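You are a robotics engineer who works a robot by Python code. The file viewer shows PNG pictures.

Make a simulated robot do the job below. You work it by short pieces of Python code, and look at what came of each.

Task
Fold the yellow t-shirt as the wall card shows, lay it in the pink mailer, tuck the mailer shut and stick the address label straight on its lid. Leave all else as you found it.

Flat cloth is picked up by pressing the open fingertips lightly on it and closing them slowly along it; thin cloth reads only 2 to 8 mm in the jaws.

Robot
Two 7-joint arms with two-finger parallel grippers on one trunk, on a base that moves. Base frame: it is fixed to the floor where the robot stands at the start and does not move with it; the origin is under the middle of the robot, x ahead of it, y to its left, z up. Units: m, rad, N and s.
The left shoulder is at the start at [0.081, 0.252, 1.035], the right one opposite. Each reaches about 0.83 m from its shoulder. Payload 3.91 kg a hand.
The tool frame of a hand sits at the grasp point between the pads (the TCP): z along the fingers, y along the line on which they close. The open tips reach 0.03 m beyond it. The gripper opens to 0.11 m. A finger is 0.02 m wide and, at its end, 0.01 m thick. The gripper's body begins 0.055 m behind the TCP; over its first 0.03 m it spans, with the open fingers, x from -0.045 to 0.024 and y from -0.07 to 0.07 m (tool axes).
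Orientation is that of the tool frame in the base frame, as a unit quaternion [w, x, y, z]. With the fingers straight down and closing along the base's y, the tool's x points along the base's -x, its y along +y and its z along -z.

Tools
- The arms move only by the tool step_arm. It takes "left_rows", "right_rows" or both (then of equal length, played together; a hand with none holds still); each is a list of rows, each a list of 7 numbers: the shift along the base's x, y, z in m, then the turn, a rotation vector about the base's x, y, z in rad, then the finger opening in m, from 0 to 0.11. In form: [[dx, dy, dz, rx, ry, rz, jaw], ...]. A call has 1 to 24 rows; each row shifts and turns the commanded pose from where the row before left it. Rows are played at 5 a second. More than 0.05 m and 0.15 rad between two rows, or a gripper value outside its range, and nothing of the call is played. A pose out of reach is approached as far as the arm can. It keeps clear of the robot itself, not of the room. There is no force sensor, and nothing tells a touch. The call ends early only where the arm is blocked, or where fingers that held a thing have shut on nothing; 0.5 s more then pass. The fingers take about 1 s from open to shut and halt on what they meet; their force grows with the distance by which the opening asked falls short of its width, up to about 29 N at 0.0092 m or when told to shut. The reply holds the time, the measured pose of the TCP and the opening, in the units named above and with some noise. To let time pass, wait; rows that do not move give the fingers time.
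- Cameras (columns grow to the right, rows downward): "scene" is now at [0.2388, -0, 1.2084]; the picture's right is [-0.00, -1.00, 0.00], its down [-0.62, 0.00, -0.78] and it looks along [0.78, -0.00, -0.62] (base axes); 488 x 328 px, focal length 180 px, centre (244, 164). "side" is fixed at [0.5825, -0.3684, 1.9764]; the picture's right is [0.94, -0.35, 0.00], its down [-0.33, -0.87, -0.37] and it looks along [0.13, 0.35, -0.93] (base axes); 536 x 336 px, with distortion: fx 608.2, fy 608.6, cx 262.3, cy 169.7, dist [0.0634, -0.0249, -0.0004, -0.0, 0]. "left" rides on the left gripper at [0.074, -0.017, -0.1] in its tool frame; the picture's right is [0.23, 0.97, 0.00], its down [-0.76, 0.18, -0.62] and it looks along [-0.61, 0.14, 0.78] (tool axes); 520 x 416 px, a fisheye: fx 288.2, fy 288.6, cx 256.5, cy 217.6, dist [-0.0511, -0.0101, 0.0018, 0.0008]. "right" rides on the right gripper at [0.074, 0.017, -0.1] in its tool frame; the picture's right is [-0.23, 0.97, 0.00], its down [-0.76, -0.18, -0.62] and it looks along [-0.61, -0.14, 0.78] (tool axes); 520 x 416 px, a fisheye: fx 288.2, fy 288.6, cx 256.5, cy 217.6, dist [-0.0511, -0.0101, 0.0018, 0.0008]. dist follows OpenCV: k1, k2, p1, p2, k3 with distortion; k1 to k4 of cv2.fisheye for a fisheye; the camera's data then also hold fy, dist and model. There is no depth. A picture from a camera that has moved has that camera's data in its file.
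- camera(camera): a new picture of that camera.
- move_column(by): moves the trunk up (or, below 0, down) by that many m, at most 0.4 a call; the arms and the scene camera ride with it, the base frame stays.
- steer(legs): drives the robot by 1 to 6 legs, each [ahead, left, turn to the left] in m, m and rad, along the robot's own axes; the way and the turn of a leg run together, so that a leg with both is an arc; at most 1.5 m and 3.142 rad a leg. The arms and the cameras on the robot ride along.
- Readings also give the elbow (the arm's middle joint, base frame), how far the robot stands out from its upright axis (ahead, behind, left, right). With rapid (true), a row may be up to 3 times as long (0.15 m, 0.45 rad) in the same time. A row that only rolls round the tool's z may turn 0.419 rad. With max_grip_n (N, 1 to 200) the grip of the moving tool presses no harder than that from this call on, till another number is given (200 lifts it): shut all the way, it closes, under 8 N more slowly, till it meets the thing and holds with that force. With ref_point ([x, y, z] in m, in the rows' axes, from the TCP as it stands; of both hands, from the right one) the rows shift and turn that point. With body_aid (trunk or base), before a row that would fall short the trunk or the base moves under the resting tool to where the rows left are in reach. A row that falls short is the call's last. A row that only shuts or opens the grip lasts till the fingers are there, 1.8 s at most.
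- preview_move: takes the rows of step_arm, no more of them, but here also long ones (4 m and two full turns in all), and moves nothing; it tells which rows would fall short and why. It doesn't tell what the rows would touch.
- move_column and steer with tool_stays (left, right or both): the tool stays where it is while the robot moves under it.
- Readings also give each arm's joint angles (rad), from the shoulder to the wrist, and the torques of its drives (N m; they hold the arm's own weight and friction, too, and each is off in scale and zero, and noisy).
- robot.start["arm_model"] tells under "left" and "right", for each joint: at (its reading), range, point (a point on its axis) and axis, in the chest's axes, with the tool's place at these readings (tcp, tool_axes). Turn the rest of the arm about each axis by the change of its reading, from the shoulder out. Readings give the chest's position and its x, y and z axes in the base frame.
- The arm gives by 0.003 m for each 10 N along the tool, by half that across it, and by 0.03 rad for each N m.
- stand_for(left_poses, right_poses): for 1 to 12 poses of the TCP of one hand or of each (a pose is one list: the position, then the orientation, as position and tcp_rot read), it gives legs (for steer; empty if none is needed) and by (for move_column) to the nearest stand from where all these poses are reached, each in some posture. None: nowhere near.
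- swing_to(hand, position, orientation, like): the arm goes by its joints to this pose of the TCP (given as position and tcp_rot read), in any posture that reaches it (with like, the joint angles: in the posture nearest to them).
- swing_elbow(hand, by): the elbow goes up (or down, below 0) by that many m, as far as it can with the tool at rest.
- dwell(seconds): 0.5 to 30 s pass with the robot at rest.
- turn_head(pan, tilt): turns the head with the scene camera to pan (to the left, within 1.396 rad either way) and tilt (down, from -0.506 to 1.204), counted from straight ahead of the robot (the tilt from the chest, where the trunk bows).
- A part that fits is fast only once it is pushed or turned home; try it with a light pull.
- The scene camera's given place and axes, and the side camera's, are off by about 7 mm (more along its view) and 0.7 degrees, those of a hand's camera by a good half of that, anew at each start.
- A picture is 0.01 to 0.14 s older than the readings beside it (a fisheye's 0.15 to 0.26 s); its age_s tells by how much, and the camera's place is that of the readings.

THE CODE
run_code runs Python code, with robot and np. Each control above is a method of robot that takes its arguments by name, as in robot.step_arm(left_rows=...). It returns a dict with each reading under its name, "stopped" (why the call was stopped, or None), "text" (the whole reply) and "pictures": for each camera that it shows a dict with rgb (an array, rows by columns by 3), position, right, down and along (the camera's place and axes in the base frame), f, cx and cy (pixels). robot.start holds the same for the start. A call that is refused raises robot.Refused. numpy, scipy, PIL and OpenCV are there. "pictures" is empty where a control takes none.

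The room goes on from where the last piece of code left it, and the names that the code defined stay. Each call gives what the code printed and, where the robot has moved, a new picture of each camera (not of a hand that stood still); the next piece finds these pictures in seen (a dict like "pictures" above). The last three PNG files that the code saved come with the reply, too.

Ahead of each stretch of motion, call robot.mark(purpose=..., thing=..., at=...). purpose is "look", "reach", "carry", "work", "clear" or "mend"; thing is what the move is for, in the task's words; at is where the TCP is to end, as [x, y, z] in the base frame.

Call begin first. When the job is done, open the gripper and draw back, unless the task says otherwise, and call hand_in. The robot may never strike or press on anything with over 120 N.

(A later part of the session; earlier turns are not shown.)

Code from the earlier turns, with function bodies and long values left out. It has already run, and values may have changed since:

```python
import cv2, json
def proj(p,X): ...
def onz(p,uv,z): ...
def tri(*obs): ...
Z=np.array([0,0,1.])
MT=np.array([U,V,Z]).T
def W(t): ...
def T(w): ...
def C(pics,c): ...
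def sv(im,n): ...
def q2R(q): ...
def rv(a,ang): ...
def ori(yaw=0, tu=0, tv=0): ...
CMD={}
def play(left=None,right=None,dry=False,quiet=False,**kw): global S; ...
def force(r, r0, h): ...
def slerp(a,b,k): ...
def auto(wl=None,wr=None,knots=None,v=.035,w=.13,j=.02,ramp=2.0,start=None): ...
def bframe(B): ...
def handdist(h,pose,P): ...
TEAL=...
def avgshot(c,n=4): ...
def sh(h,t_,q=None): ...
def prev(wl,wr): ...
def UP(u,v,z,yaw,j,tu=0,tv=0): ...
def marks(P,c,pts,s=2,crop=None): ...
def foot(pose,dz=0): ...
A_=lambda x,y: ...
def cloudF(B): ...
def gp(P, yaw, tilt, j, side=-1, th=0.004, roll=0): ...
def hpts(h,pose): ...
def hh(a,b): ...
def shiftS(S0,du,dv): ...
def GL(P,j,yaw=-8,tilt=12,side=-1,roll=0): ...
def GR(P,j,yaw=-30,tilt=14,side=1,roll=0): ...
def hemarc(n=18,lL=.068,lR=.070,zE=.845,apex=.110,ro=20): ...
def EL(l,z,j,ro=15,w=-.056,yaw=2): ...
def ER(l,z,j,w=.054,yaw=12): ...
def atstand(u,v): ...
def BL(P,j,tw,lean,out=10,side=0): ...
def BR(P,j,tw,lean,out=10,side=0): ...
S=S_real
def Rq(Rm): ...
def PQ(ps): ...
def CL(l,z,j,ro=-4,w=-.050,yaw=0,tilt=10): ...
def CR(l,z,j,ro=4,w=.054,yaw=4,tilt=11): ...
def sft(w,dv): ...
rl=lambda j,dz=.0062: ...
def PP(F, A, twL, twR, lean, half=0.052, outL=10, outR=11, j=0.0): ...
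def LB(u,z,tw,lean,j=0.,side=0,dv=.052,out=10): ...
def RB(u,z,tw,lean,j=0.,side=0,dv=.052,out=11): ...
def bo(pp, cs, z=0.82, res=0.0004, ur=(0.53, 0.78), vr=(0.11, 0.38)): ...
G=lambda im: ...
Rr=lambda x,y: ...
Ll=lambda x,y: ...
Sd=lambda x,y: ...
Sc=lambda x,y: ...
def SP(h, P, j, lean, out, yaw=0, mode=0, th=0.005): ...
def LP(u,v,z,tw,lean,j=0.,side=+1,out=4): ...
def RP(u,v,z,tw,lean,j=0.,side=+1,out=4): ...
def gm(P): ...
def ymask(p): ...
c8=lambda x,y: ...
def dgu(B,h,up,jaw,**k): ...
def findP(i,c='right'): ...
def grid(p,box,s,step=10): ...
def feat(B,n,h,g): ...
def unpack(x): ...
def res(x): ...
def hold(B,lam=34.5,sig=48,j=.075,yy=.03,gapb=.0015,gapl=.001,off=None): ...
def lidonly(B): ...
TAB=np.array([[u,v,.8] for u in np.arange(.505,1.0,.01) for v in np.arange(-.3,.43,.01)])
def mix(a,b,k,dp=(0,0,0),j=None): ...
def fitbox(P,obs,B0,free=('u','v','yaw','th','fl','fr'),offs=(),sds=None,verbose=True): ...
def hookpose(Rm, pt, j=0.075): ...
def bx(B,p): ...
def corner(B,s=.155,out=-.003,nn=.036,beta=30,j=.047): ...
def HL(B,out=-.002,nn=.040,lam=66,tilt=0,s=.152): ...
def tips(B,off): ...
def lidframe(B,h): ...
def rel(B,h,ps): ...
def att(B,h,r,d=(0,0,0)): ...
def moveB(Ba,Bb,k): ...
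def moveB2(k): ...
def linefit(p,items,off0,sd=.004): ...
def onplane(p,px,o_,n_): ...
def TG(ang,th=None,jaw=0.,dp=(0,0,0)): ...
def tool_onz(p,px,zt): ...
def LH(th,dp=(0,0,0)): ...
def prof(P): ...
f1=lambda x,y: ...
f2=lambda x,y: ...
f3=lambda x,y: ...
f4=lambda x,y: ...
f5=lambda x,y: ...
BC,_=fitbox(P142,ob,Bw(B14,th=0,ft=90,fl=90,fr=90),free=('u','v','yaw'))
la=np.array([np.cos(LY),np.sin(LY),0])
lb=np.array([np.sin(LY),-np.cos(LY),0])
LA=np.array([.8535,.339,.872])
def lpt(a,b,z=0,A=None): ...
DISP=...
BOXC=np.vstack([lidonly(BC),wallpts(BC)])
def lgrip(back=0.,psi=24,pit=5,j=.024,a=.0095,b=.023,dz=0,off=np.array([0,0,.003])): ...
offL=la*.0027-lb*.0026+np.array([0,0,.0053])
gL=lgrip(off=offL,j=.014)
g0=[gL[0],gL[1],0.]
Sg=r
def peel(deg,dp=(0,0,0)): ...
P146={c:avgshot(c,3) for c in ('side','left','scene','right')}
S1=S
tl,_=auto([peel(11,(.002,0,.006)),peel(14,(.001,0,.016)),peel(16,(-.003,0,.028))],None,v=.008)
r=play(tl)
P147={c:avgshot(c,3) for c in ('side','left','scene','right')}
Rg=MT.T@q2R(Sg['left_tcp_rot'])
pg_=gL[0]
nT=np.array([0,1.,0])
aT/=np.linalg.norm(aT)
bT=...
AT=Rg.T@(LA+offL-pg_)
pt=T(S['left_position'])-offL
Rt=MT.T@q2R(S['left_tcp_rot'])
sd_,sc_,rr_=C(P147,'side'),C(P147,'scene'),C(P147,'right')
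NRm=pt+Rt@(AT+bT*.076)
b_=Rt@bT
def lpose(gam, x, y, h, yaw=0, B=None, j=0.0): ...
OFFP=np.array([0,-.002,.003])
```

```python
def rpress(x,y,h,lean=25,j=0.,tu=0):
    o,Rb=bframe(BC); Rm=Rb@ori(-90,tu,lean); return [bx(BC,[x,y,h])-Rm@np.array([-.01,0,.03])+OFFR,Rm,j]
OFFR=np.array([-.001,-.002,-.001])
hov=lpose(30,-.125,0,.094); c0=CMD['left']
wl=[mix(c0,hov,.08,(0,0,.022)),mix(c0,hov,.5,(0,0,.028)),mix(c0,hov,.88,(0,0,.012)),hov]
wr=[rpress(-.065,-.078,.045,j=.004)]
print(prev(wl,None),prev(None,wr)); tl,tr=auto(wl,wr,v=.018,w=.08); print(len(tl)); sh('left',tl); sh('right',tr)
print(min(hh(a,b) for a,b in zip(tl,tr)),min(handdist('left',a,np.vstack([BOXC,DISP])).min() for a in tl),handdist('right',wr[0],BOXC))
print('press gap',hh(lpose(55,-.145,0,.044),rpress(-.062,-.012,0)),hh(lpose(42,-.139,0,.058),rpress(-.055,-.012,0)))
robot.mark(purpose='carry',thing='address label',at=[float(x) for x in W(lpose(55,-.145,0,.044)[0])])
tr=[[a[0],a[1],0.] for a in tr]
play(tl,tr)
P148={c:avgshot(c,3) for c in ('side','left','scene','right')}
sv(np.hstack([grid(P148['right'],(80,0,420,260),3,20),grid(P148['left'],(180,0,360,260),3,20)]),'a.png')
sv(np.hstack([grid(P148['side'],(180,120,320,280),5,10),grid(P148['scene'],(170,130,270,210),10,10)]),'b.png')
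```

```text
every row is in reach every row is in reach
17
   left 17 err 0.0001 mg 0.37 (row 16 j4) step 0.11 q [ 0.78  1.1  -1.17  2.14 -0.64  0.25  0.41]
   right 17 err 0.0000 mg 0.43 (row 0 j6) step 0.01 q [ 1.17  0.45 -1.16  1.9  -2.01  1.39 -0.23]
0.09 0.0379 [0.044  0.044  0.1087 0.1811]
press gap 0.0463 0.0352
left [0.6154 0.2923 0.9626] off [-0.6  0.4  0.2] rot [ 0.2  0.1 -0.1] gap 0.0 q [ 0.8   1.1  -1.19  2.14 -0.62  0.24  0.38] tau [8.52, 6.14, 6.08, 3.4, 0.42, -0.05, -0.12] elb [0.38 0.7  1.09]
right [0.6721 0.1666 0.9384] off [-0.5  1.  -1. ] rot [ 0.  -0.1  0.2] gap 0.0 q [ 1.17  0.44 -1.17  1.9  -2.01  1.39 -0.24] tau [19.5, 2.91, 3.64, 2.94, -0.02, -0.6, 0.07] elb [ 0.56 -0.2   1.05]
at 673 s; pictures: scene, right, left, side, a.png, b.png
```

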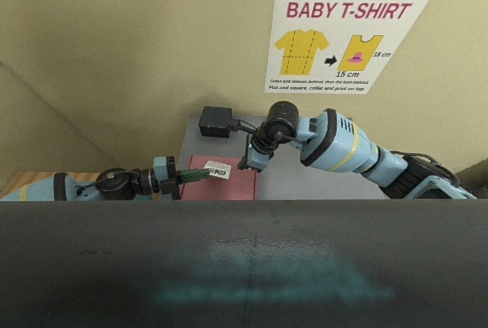

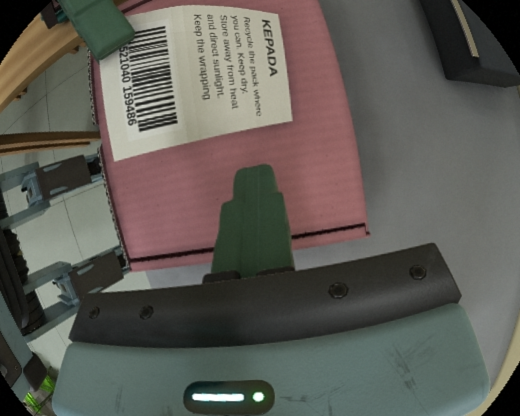

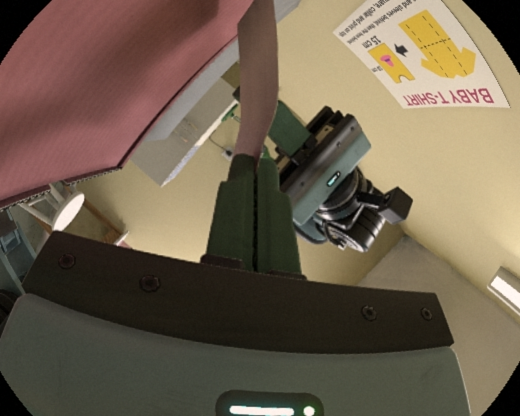

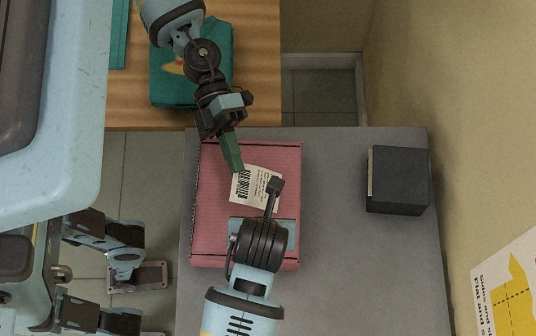

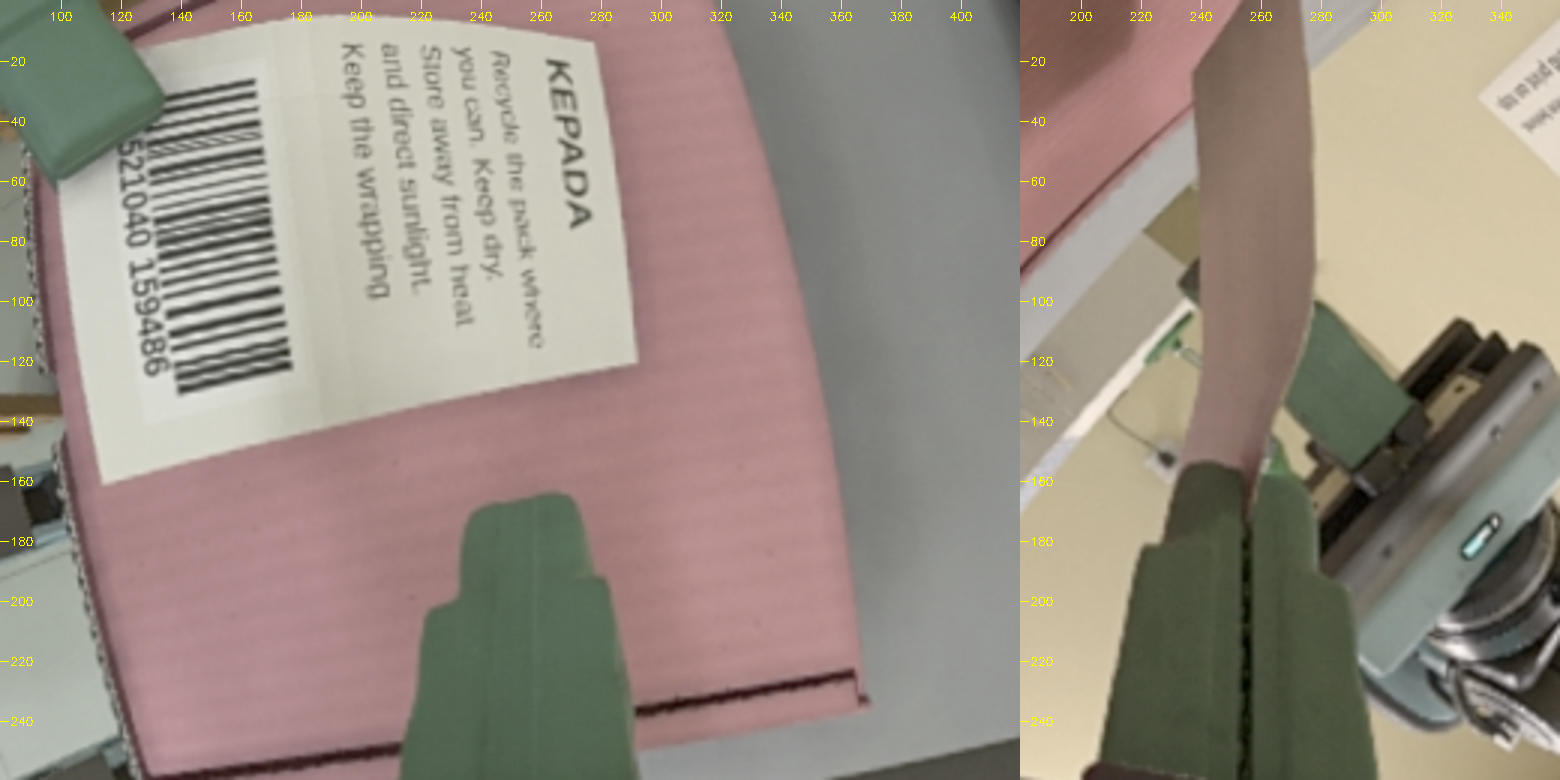

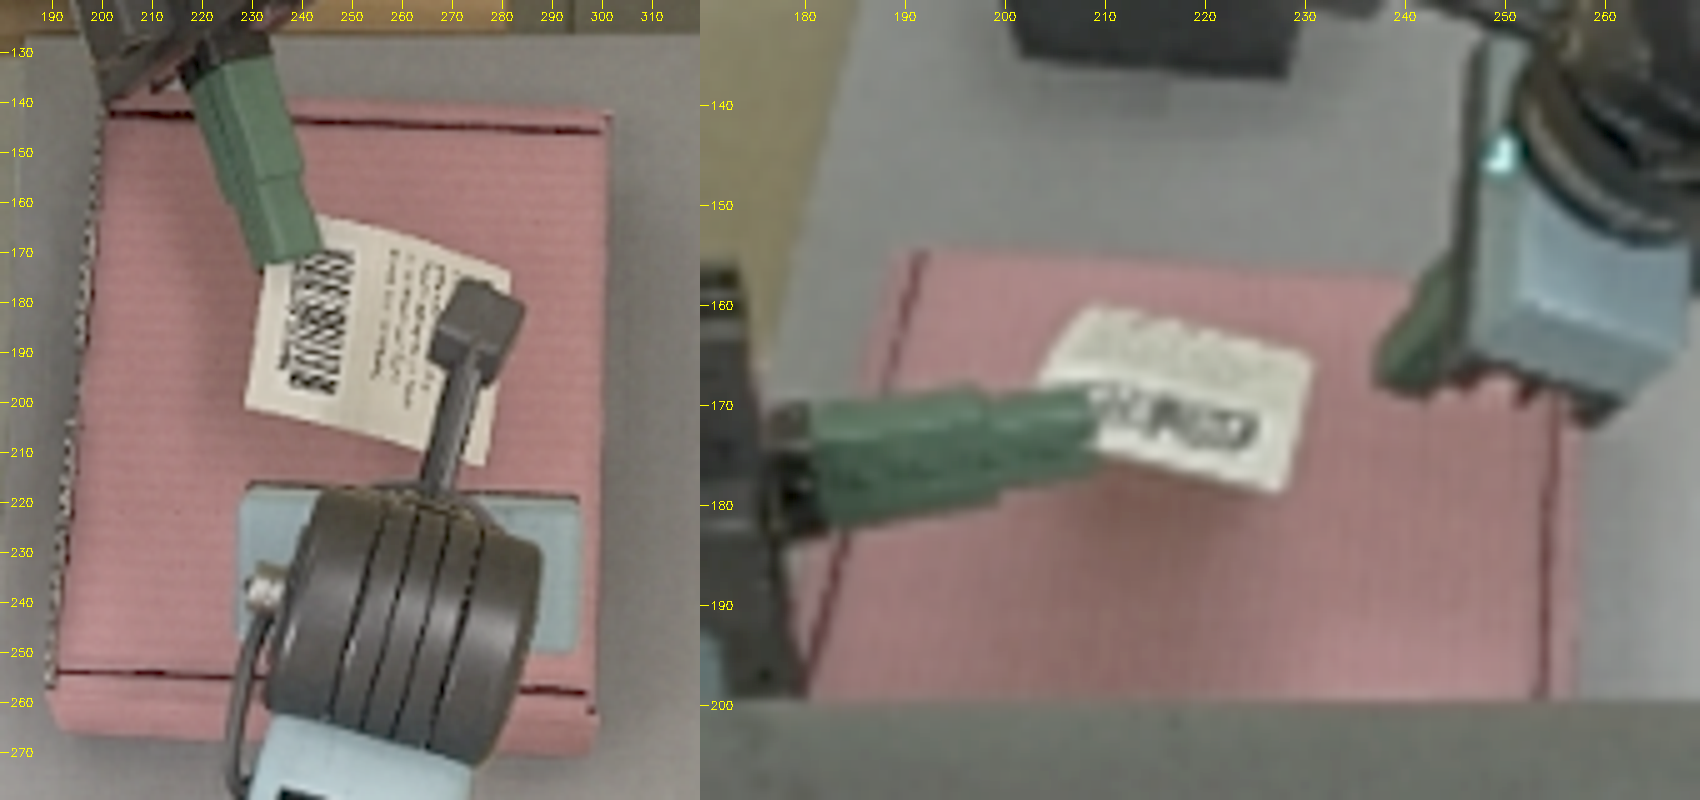

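```python
sd_,sc_,rr_,ll_=[C(P148,c) for c in('side','scene','right','left')]
ob=[('side','fout','right',(189,257.7)),('side','fout','left',(200.8,137.5)),('side','bout','right',(299,262.5)),('side','bout','left',(301.8,142.5)),('right','bout','right',(369,235)),('right','hinge','right',(364.5,223)),('right','fout','right',(128,268.5))]
BC,offc=fitbox(P148,ob,BC,free=('u','v','yaw'),offs=('right',)); o,Rb=bframe(BC)
def shifted(p,off): q=dict(p); q['position']=list(np.array(p['position'])-(W(off)-W(np.zeros(3)))); return q
rr2=shifted(rr_,offc['right']); Q={}
for nm,o_ in {'NR':[(rr2,(113.3,161)),(sd_,(228.5,201)),(sc_,(227.7,178.8))],'FR':[(rr2,(292,120.3)),(sd_,(276.3,212.7)),(shifted(ll_,OFFP),(237,24))],'FL':[(rr2,(277.5,13.5)),(sd_,(282,174))]}.items():
    X,e_=tri(*[(p,np.array(px,float)) for p,px in o_]); Q[nm]=(T(X)-o)@Rb; print(nm,Q[nm].round(4),np.round(e_,1).tolist())
# direction of the edges for an assumed level edge, in each camera
for nm,p,pa,pb,z in[('far/right',rr2,(292,120.3),(277.5,13.5),Q['FR'][2]),('far/side',sd_,(276.3,212.7),(282,174),Q['FR'][2]),('near/right',rr2,(113.3,161),(99,62),Q['NR'][2]),('near/side',sd_,(228.5,201),(232.8,173),Q['NR'][2]),('hinge/right',rr2,(364.5,223),(316,0),0)]:
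    a_,b_=[(T(onz(p,np.array(px,float),.864+z))-o)@Rb for px in(pa,pb)]; d=b_-a_; print(nm,'len %.4f yaw %.1f'%(np.linalg.norm(d),np.degrees(np.arctan2(-d[0],d[1]))),a_.round(4),b_.round(4))
```

```text
{'u': 0.7418, 'v': 0.2453, 'yaw': -2.4653} {'right': array([ 0.001 , -0.0038, -0.0011])} [[0.2, 0.7], [0.3, -0.8], [-0.6, 1.5], [0.4, -1.4], [-0.6, 0.1], [0.3, -1.3], [-0.3, 1.2]]
NR [-0.1304 -0.0374  0.0825] [[-1.0, -1.8], [0.2, 0.0], [0.3, 0.1]]
FR [-0.0437 -0.0338  0.0148] [[-3.0, 0.2], [0.2, 0.4], [1.8, -1.3]]
FL [-0.0358  0.0412  0.0257] [[-1.2, -0.4], [0.4, 0.2]]
far/right len 0.0808 yaw -5.4 [-0.0417 -0.034   0.0148] [-0.0341  0.0465  0.0148]
far/side len 0.0795 yaw -5.6 [-0.0441 -0.0331  0.0148] [-0.0363  0.046   0.0148]
near/right len 0.0553 yaw 1.3 [-0.1299 -0.0384  0.0825] [-0.1312  0.0169  0.0825]
near/side len 0.0542 yaw -4.2 [-0.1308 -0.0373  0.0825] [-0.1268  0.0168  0.0825]
hinge/right len 0.1774 yaw -0.0 [-0.0007 -0.114   0.    ] [-0.0006  0.0634  0.    ]
at 673 s; pictures: none, as the robot has not moved
```

```python
wl=[lpose(g,x,0,h) for g,x,h in[(32,-.127,.080),(38,-.136,.066),(46,-.142,.054),(54,-.145,.044)]]
print(prev(wl,None)); tl,_=auto(wl,None,v=.007,w=.06); sh('left',tl); print(np.min([handdist('left',a,BOXC+OFFP) for a in tl],0),min(hh(a,CMD['right']) for a in tl))
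r=play(tl)
P149={c:avgshot(c,3) for c in ('side','left','scene','right')}
sv(np.hstack([grid(P149['right'],(80,0,420,260),3,20),grid(P149['left'],(180,0,360,260),3,20)]),'a.png')
sv(np.hstack([grid(P149['side'],(180,120,320,280),5,10),grid(P149['scene'],(170,130,270,210),10,10)]),'b.png')
```

```text
every row is in reach
   left 11 err 0.0001 mg 0.38 (row 0 j4) step 0.06 q [ 1.01  1.09 -1.5   2.07 -0.61  0.29  0.74]
[0.0292 0.0233 0.0055 0.024 ] 0.0867
left [0.5971 0.2927 0.914 ] off [-0.1  0.7  0.8] rot [ 0.2  0.  -0.1] gap 0.0 q [ 1.01  1.09 -1.5   2.07 -0.61  0.29  0.74] tau [8.86, 4.39, 6.36, 2.56, 0.42, -0.09, -0.12] elb [0.4 0.7 1.1]
at 676 s; pictures: scene, left, side, a.png, b.png
```

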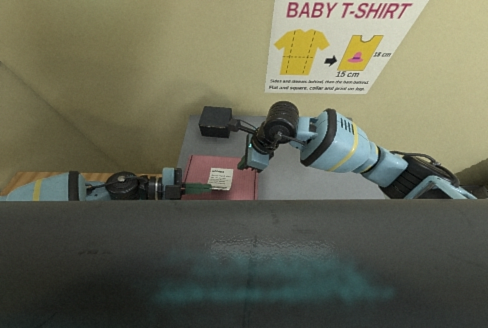

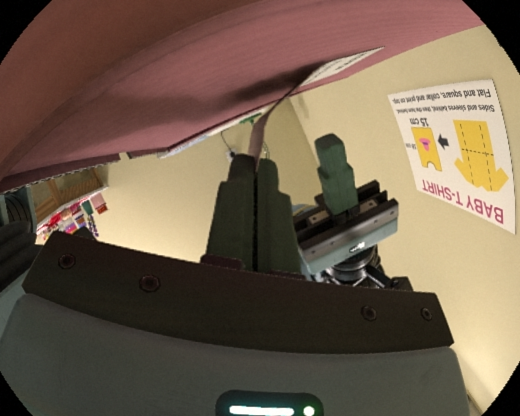

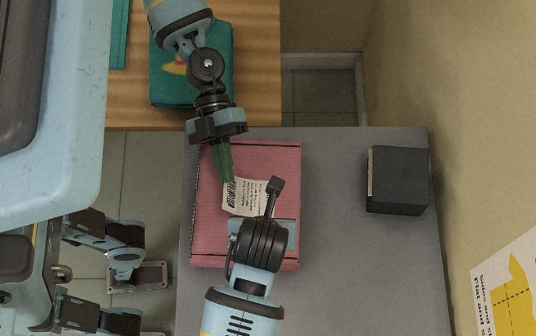

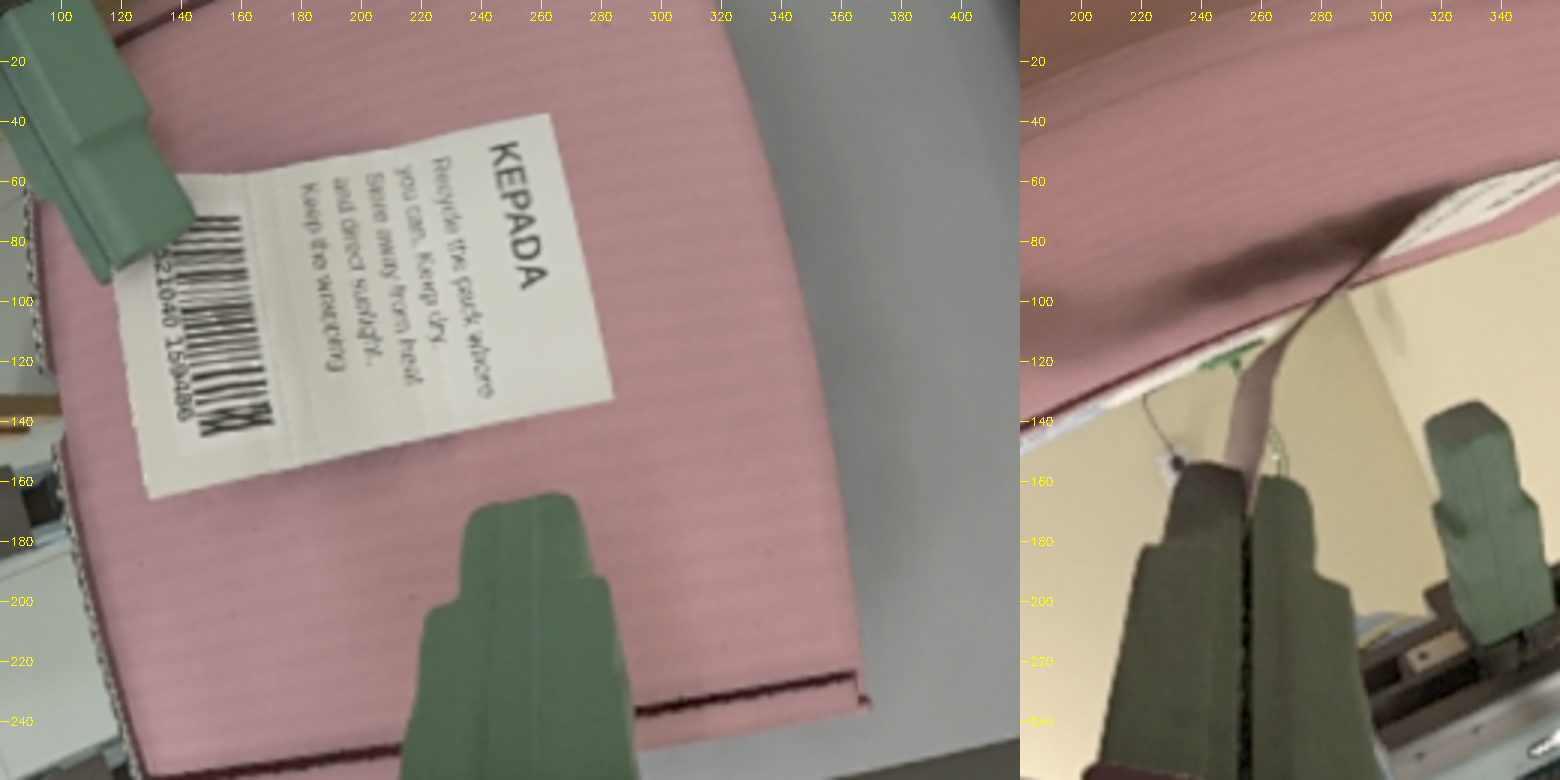

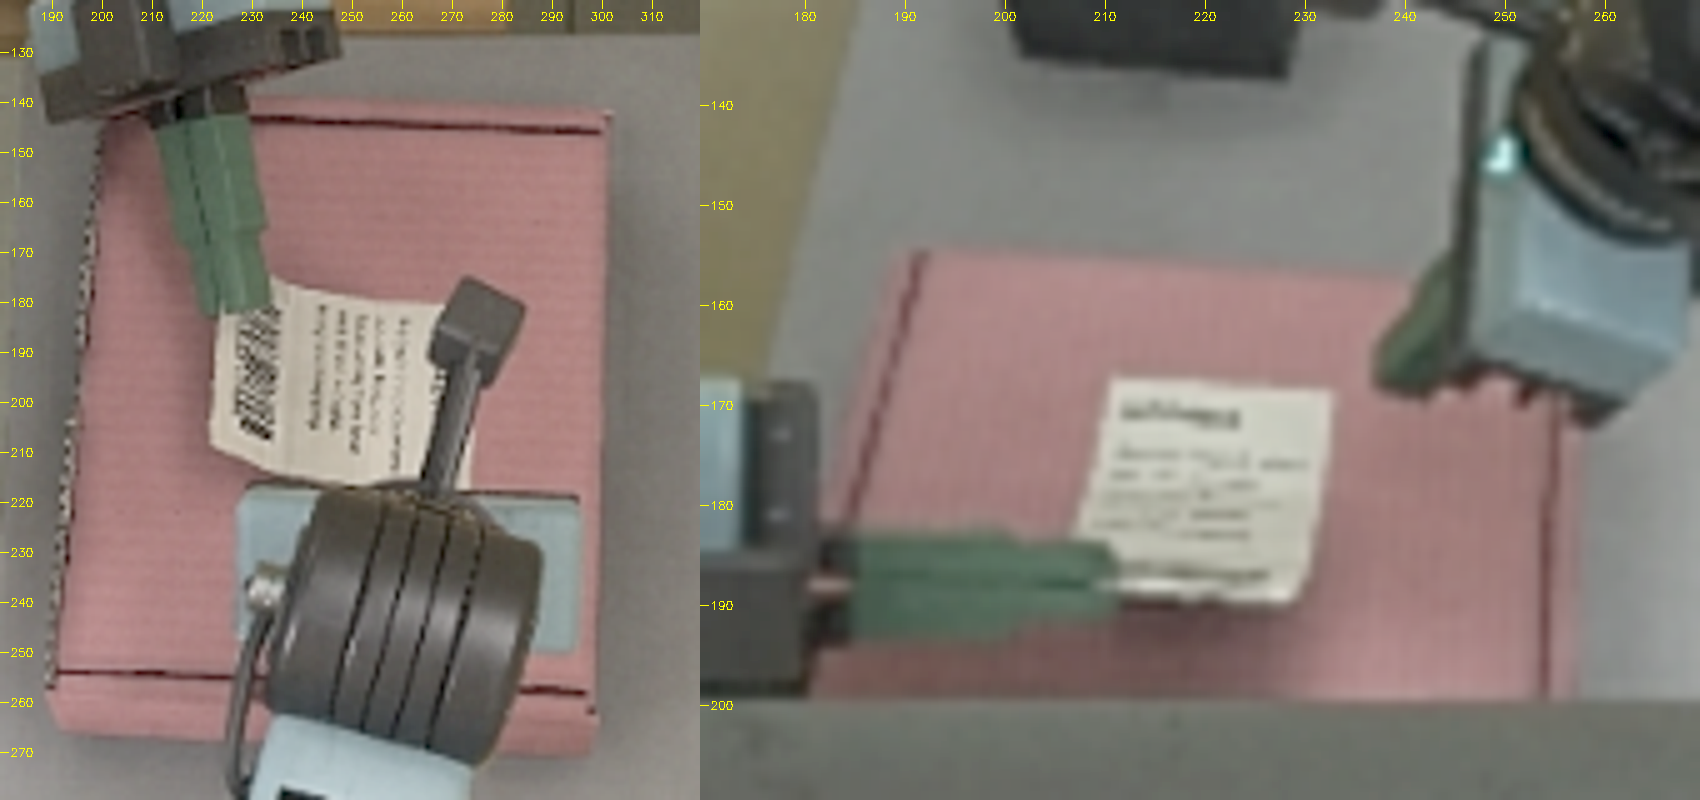

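```python
rr2=shifted(C(P149,'right'),offc['right'])
def onlid(p,px,z=.0005): return (T(onz(p,np.array(px,float),.864+z))-o)@Rb
FR,FL,ML,MR=[onlid(rr2,px) for px in[(284,132.3),(262.5,37.3),(215,47.5),(235,143)]]
print(FR.round(4),FL.round(4),ML.round(4),MR.round(4)); d=FL-FR; print('far edge len %.4f yaw %.2f'%(np.linalg.norm(d),np.degrees(np.arctan2(-d[0],d[1]))))
for a_,b_ in((FL,ML),(FR,MR)): d=a_-b_; print('side yaw %.2f'%np.degrees(np.arctan2(d[1],d[0])))
def lidortho(P,c,off=None,z=.0005,res=.0004):
    p=C(P,c); p=p if off is None else shifted(p,off); o,Rb=bframe(BC)
    xs=np.arange(.02,-.225,-res); ys=np.arange(.14,-.14,-res); YY,XX=np.meshgrid(ys,xs); X=W(o+np.c_[XX.ravel(),YY.ravel(),np.full(XX.size,z)]@Rb.T)
    uv=proj(p,X).astype(np.float32).reshape(len(xs),len(ys),2); return G(cv2.remap(p['rgb'],uv[...,0],uv[...,1],cv2.INTER_CUBIC))
sv(np.hstack([lidortho(P149,'right',offc['right']),lidortho(P149,'scene')]),'a.png')
```

```text
[-0.0482 -0.04    0.0005] [-0.0483  0.0346  0.0005] [-0.0838  0.0352  0.0005] [-0.0832 -0.0407  0.0005]
far edge len 0.0747 yaw 0.06
side yaw -0.87
side yaw 1.16
at 676 s; pictures: a.png
```

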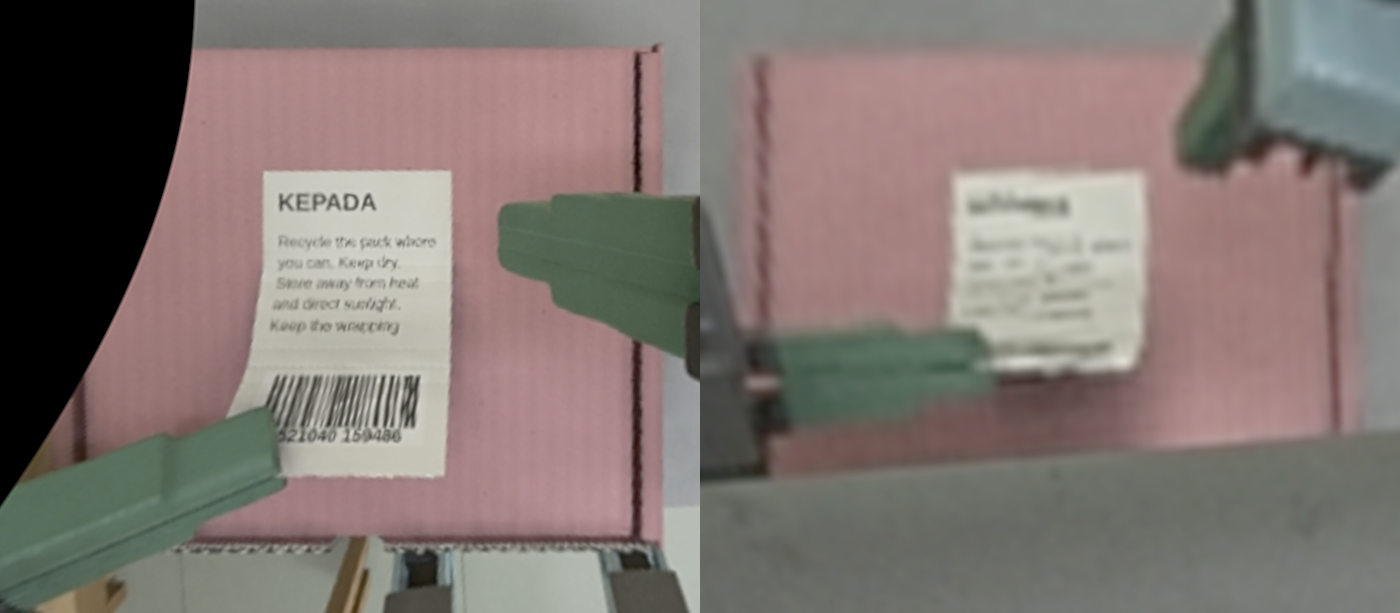

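```python
OFFR=offc['right'].copy()
wr=[rpress(-.066,-.035,.034,lean=20),rpress(-.066,-.006,.012,lean=17),rpress(-.066,-.004,.004,lean=17)]
print(prev(None,wr),hh(CMD['left'],wr[-1])); _,tr=auto(None,wr,v=.014)
robot.mark(purpose='work',thing='address label, press it on',at=[float(x) for x in W(wr[-1][0])])
Sr=play(None,tr)
_,tr=auto(None,[rpress(-.066,-.004,-.0025,lean=17)],v=.003); r=play(None,tr); print(force(r,Sr,'right'))
P150={c:avgshot(c,3) for c in ('left','right')}
sv(np.hstack([grid(P150['right'],(60,60,400,260),3,20),grid(P150['left'],(220,20,400,220),3,20)]),'a.png')
```

```text
every row is in reach 0.04
right [0.6762 0.2428 0.8973] off [-0.5  1.7 -1.3] rot [ 0.2 -0.1  0.2] gap 0.0 q [ 1.21  0.17 -1.3   1.62 -2.12  1.43 -0.18] tau [20.47, 0.72, 3.29, 3.6, -0.12, -0.4, 0.13] elb [ 0.58 -0.11  1.05]
right [0.6757 0.2425 0.8937] off [-1.   1.4  1.6] rot [ 0.3 -0.2  0.2] gap 0.0 q [ 1.2   0.17 -1.3   1.61 -2.12  1.42 -0.19] tau [17.53, 1.26, 2.08, 2.11, -0.26, -0.44, 0.03] elb [ 0.58 -0.11  1.05]
[-1.2 -2.4  7.4]
at 679 s; pictures: scene, right, side, a.png
```

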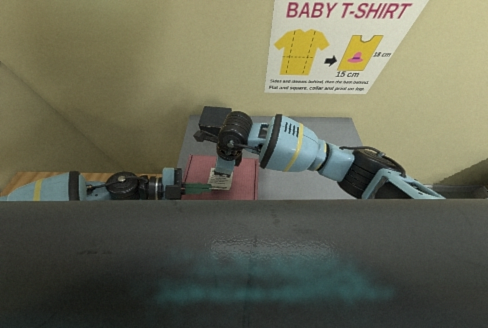

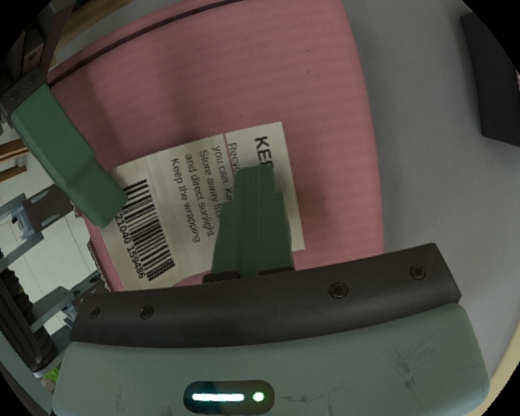

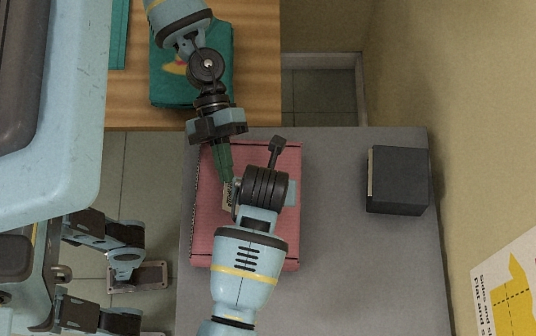

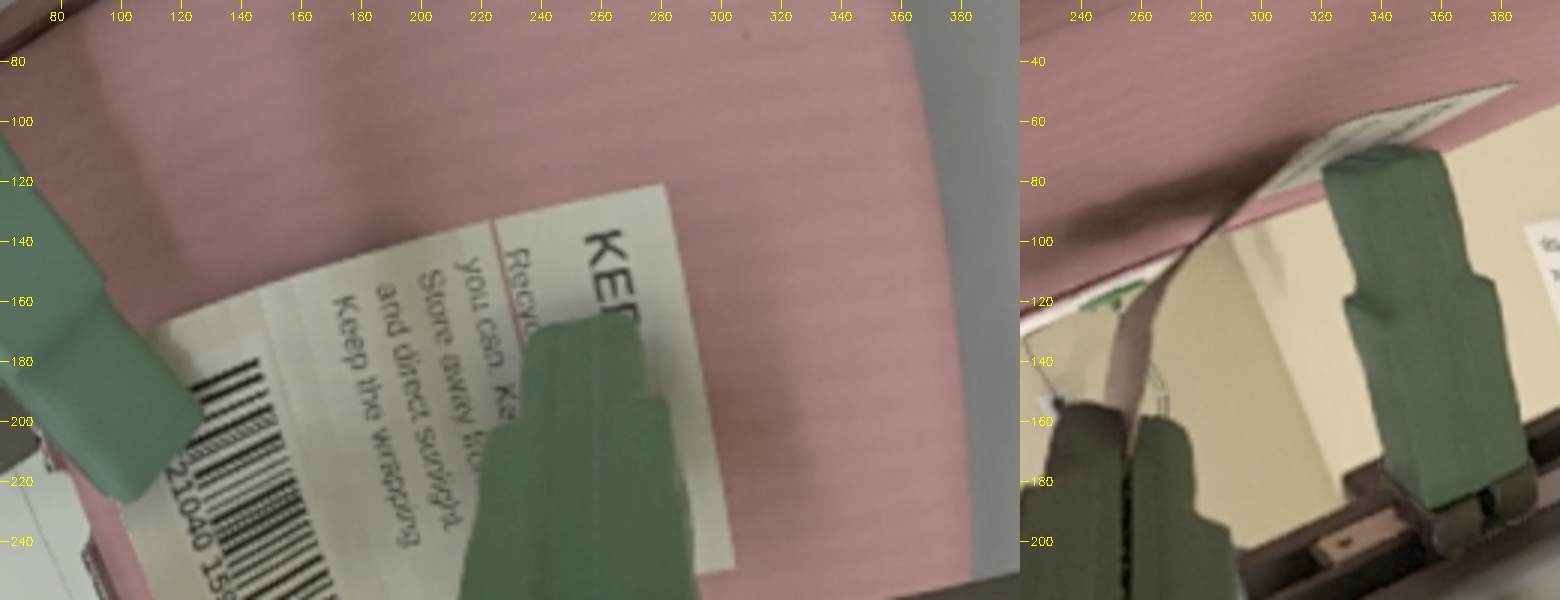

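```python
c0=CMD['left']; J=.016
wl0=[c0[0]+[0,0,.002],c0[1],J]
w1=[c0[0]+Rb@[-.008,.022,.002],c0[1],J]; w2=[c0[0]+Rb@[-.016,.06,.018],c0[1],.024]; w3=[c0[0]+Rb@[-.015,.15,.085],slerp(c0[1],lpose(25,0,0,0)[1],.6),.04]
print(prev([wl0,w1,w2,w3],None)); t1,_=auto([w1,w2,w3],None,v=.016,start={'left':wl0}); print(np.min([handdist('left',a,BOXC+OFFP) for a in [wl0]+t1],0),min(handdist('left',a,TEAL).min() for a in t1)); sh('left',t1)
robot.mark(purpose='clear',thing='address label',at=[float(x) for x in W(w3[0])])
ta,_=auto([w1,w2],None,v=.012,start={'left':wl0})
r=play([wl0,wl0,wl0]+ta)
P151={c:avgshot(c,3) for c in ('left','right','side')}
sv(np.hstack([grid(P151['right'],(60,60,400,300),3,20),grid(P151['left'],(200,0,420,240),3,20)]),'a.png')
```

```text
every row is in reach
[0.0358 0.0205 0.0074 0.0245] 0.0307
   left 13 err 0.0000 mg 0.41 (row 7 j4) step 0.08 q [ 0.76  1.53 -1.13  2.09 -0.11  0.66  0.08]
left [0.5836 0.3527 0.932 ] off [-0.2  0.1  0.8] rot [ 0.1  0.2 -0.1] gap 0.0251 q [ 0.91  1.27 -1.36  2.1  -0.49  0.44  0.63] tau [7.28, 7.22, 6.21, 2.68, 0.6, 0.04, -0.11] elb [0.36 0.73 1.13]
at 682 s; pictures: scene, left, side, a.png
```

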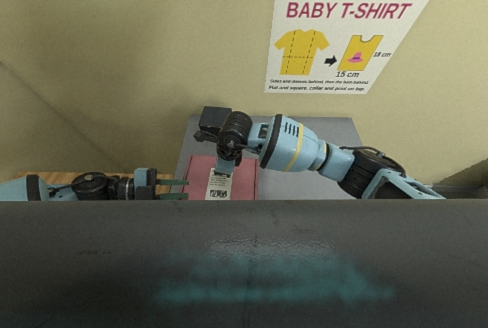

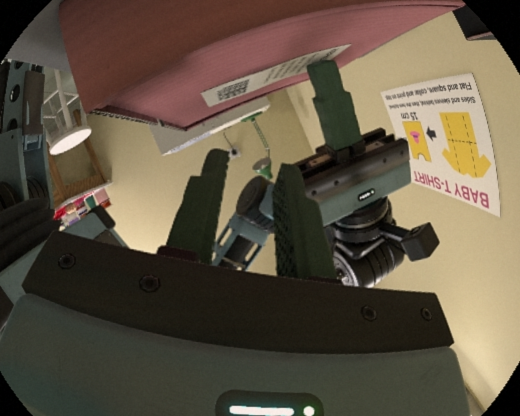

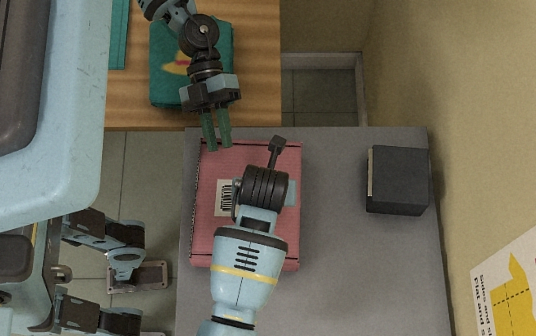

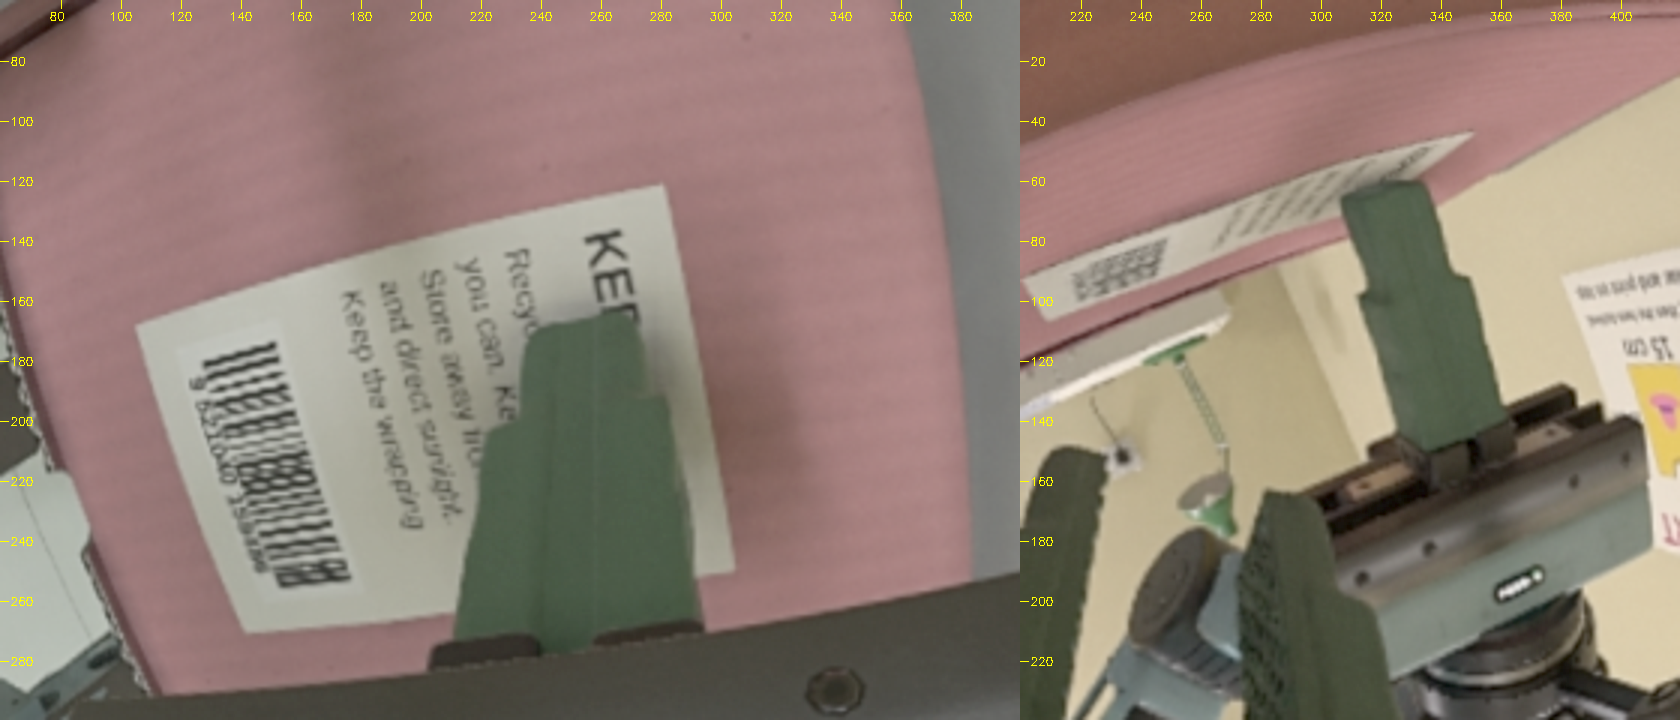

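```python
robot.mark(purpose='work',thing='address label, press it on along its length',at=[float(x) for x in W(rpress(-.149,-.004,-.006,lean=17)[0])])
xs=[-.066,-.091,-.120,-.149]; hs=[-.0025,-.0036,-.0046,-.0056]; extra=0
for i in(1,2,3):
    x0,x1=xs[i-1],xs[i]; h1=hs[i]-extra
    tr=[rpress(x0,-.004,.003,lean=17),rpress(x0*.8+x1*.2,-.004,.008,lean=17),rpress(x0*.3+x1*.7,-.004,.009,lean=17),rpress(x1,-.004,.006,lean=17),rpress(x1,-.004,.001,lean=17),rpress(x1,-.004,h1,lean=17),rpress(x1,-.004,h1,lean=17)]
    tl=None
    if i==1:
        c0=CMD['left']; k=np.linspace(0,1,8)[1:]; k=3*k**2-2*k**3; tl=[mix(c0,w3,a) for a in k]
    r=play(tl,tr); f=force(r,Sr,'right'); dz=(T(r['right_position'])-CMD['right'][0])[2]+.0013; print(x1,f,'deflection',round(dz,4))
    if dz<.0018: extra+=.0015
P152={c:avgshot(c,3) for c in ('left','right','side')}
sv(np.hstack([grid(P152['right'],(130,60,470,300),3,20),grid(P152['side'],(180,125,324,285),4,20)[:720] if False else np.pad(grid(P152['side'],(180,125,324,285),4,20),((0,80),(0,0),(0,0)))]),'a.png')
```

```text
left [0.5876 0.4429 0.9988] off [-1.1  0.3  0.6] rot [ 0.2 -0.   0. ] gap 0.04 q [ 0.75  1.54 -1.13  2.1  -0.11  0.66  0.08] tau [6.59, 10.61, 6.73, 1.13, 0.71, 0.18, -0.05] elb [0.3  0.75 1.2 ]
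right [0.6512 0.2431 0.8932] off [-0.5  0.9  2.2] rot [ 0.3 -0.2  0.2] gap 0.0 q [ 1.18  0.18 -1.32  1.7  -2.15  1.44 -0.12] tau [17.53, 0.06, 2.18, 2.19, -0.15, -0.49, 0.05] elb [ 0.58 -0.11  1.04]
-0.091 [-1.  -4.8  7.7] deflection 0.0035
right [0.6218 0.2448 0.8927] off [-1.   1.3  2.7] rot [-0.  -0.2  0.1] gap 0.0 q [ 1.16  0.19 -1.35  1.78 -2.18  1.46 -0.04] tau [15.28, 1.28, 1.77, 1.86, -0.06, -0.28, 0.0] elb [ 0.57 -0.11  1.03]
-0.12 [ 0.6 -3.4 10.7] deflection 0.004
right [0.5928 0.2461 0.8921] off [-1.   1.4  3.1] rot [-0.1 -0.   0.2] gap 0.0 q [ 1.14  0.19 -1.38  1.86 -2.22  1.48  0.04] tau [14.35, 1.38, 1.05, 1.95, -0.19, -0.07, 0.11] elb [ 0.57 -0.11  1.03]
-0.149 [ 2.1 -3.4 12.3] deflection 0.0044
at 687 s; pictures: scene, right, left, side, a.png
```

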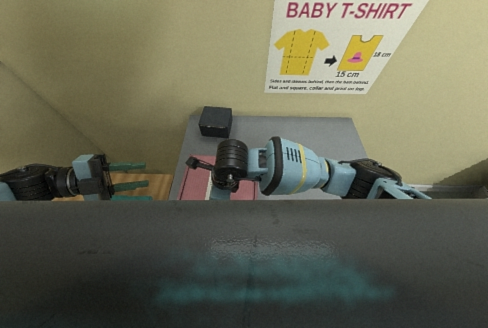

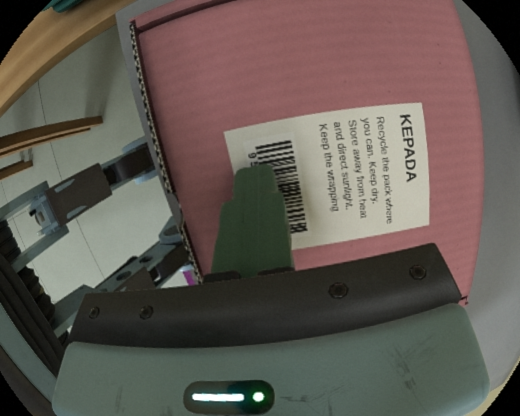

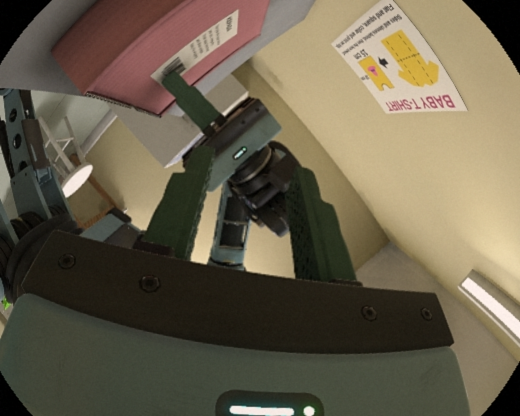

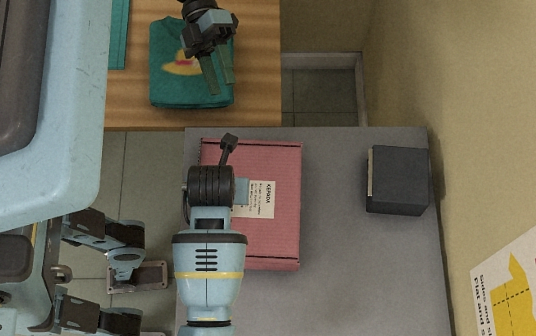

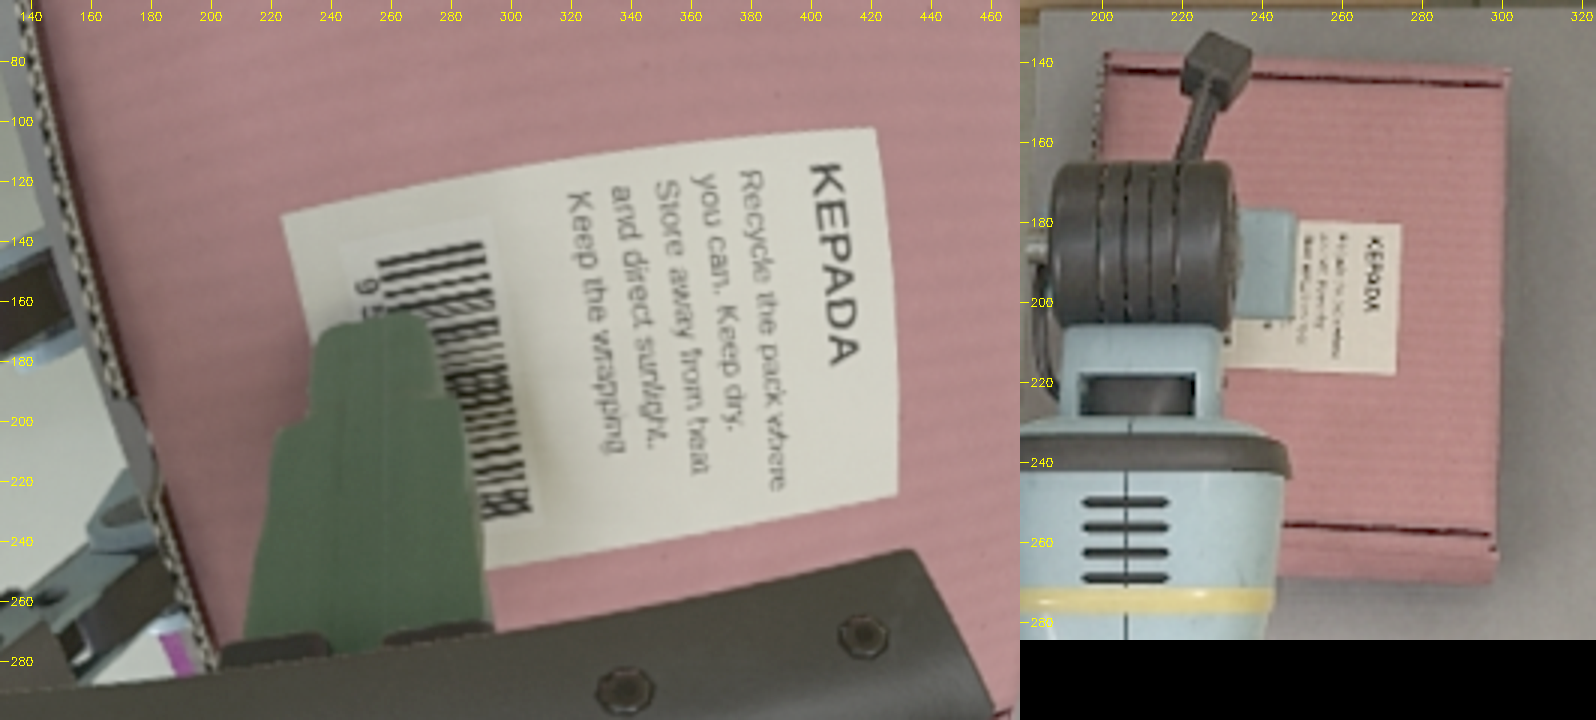

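```python
print(CMD)
print({k:v for k,v in S.items() if k not in ('pictures','text')} if isinstance(S,dict) else S)
wr=[rpress(-.149,-.004,.025,lean=17),UP(.60,.03,1.02,-90,.05,tv=15)]
print(wr)
print(prev(None,wr))
```

```text
{'left': [array([0.5887, 0.4425, 0.9982]), array([[ 0.7513,  0.5957,  0.284 ],
       [ 0.3712, -0.0256, -0.9282],
       [-0.5456,  0.8028, -0.2404]]), np.float64(0.04)], 'right': [array([0.5938, 0.2447, 0.889 ]), array([[ 0.0411,  0.9991,  0.0126],
       [ 0.9554, -0.043 ,  0.2921],
       [ 0.2924,  0.    , -0.9563]]), 0.0]}
{'stopped': None, 'time_s': 686.8, 'left_position': [0.7067, 0.2066, 0.9987], 'left_tcp_rot': [0.582, 0.761, 0.207, -0.198], 'left_finger_gap': 0.04, 'left_joint angles': [0.754, 1.538, -1.127, 2.098, -0.106, 0.661, 0.077], 'left_joint torques': [5.62, 9.66, 6.36, 0.86, 0.64, 0.27, -0.09], 'left_elbow': [0.5479, 0.5929, 1.2038], 'right_position': [0.6415, 0.0206, 0.8921], 'right_tcp_rot': [-0.081, 0.825, 0.546, 0.123], 'right_finger_gap': 0.0, 'right_joint angles': [1.138, 0.192, -1.377, 1.862, -2.222, 1.485, 0.04], 'right_joint torques': [14.35, 1.38, 1.05, 1.95, -0.19, -0.07, 0.11], 'right_elbow': [0.4899, -0.306, 1.027], "right joints allow a turn about the tool's z of": [2.967, -3.316], 'trunk travel left (down, up)': [-0.485, 0.03], 'robot x, y, heading': [0.3101, 0.0577, -0.327], 'stands out': [0.38, 0.28, 0.65, 0.34], 'chest position': [0.3144, 0.0552, 1.2362], 'chest axes': [[0.9186, -0.3098, -0.2453], [0.3196, 0.9475, 0.0001], [0.2324, -0.0785, 0.9694]], 'head pan, tilt': [0.0, 1.002]}
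[[array([0.5938, 0.2447, 0.9196]), array([[ 0.0411,  0.9991,  0.0126],
       [ 0.9554, -0.043 ,  0.2921],
       [ 0.2924,  0.    , -0.9563]]), 0.0], [array([0.6 , 0.03, 1.02]), array([[-0.    ,  1.    ,  0.    ],
       [ 0.9659,  0.    ,  0.2588],
       [ 0.2588,  0.    , -0.9659]]), 0.05]]
every row is in reach
at 687 s; pictures: scene, side
```

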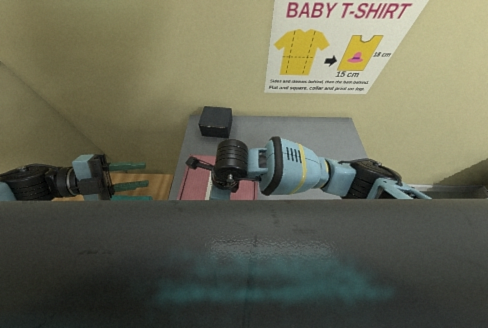

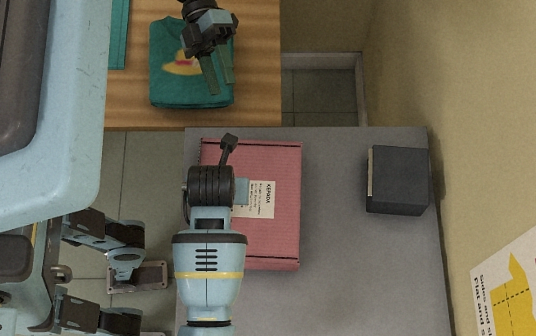

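```python
robot.mark(purpose='clear',thing='address label',at=[float(a) for a in W(wr[-1][0])])
_,tr=auto(None,wr,v=.025)
for t in tr: print(np.round(t[0],4),round(float(t[2]),3))
r=play(None,tr)
```

```text
[0.5938 0.2447 0.899 ] 0.0
[0.5938 0.2447 0.9177] 0.0
[0.5939 0.2405 0.9402] 0.007
[0.5943 0.2283 0.9596] 0.013
[0.5948 0.2114 0.9751] 0.019
[0.5953 0.192  0.9874] 0.024
[0.5959 0.1711 0.997 ] 0.029
[0.5965 0.1494 1.0045] 0.033
[0.5972 0.1271 1.0103] 0.036
[0.5978 0.1045 1.0145] 0.04
[0.5985 0.0817 1.0175] 0.043
[0.5992 0.0587 1.0192] 0.046
[0.5997 0.0401 1.0199] 0.049
[0.6  0.03 1.02] 0.05
right [0.5991 0.0312 1.0187] off [-0.9  1.2 -1.3] rot [ 0.1 -0.1  0.2] gap 0.0491 q [ 1.21  0.8  -1.    2.34 -1.77  1.67 -0.15] tau [16.8, 4.66, 3.09, 1.42, 0.02, -0.23, 0.1] elb [ 0.53 -0.3   1.1 ]
at 690 s; pictures: scene, right, side
```

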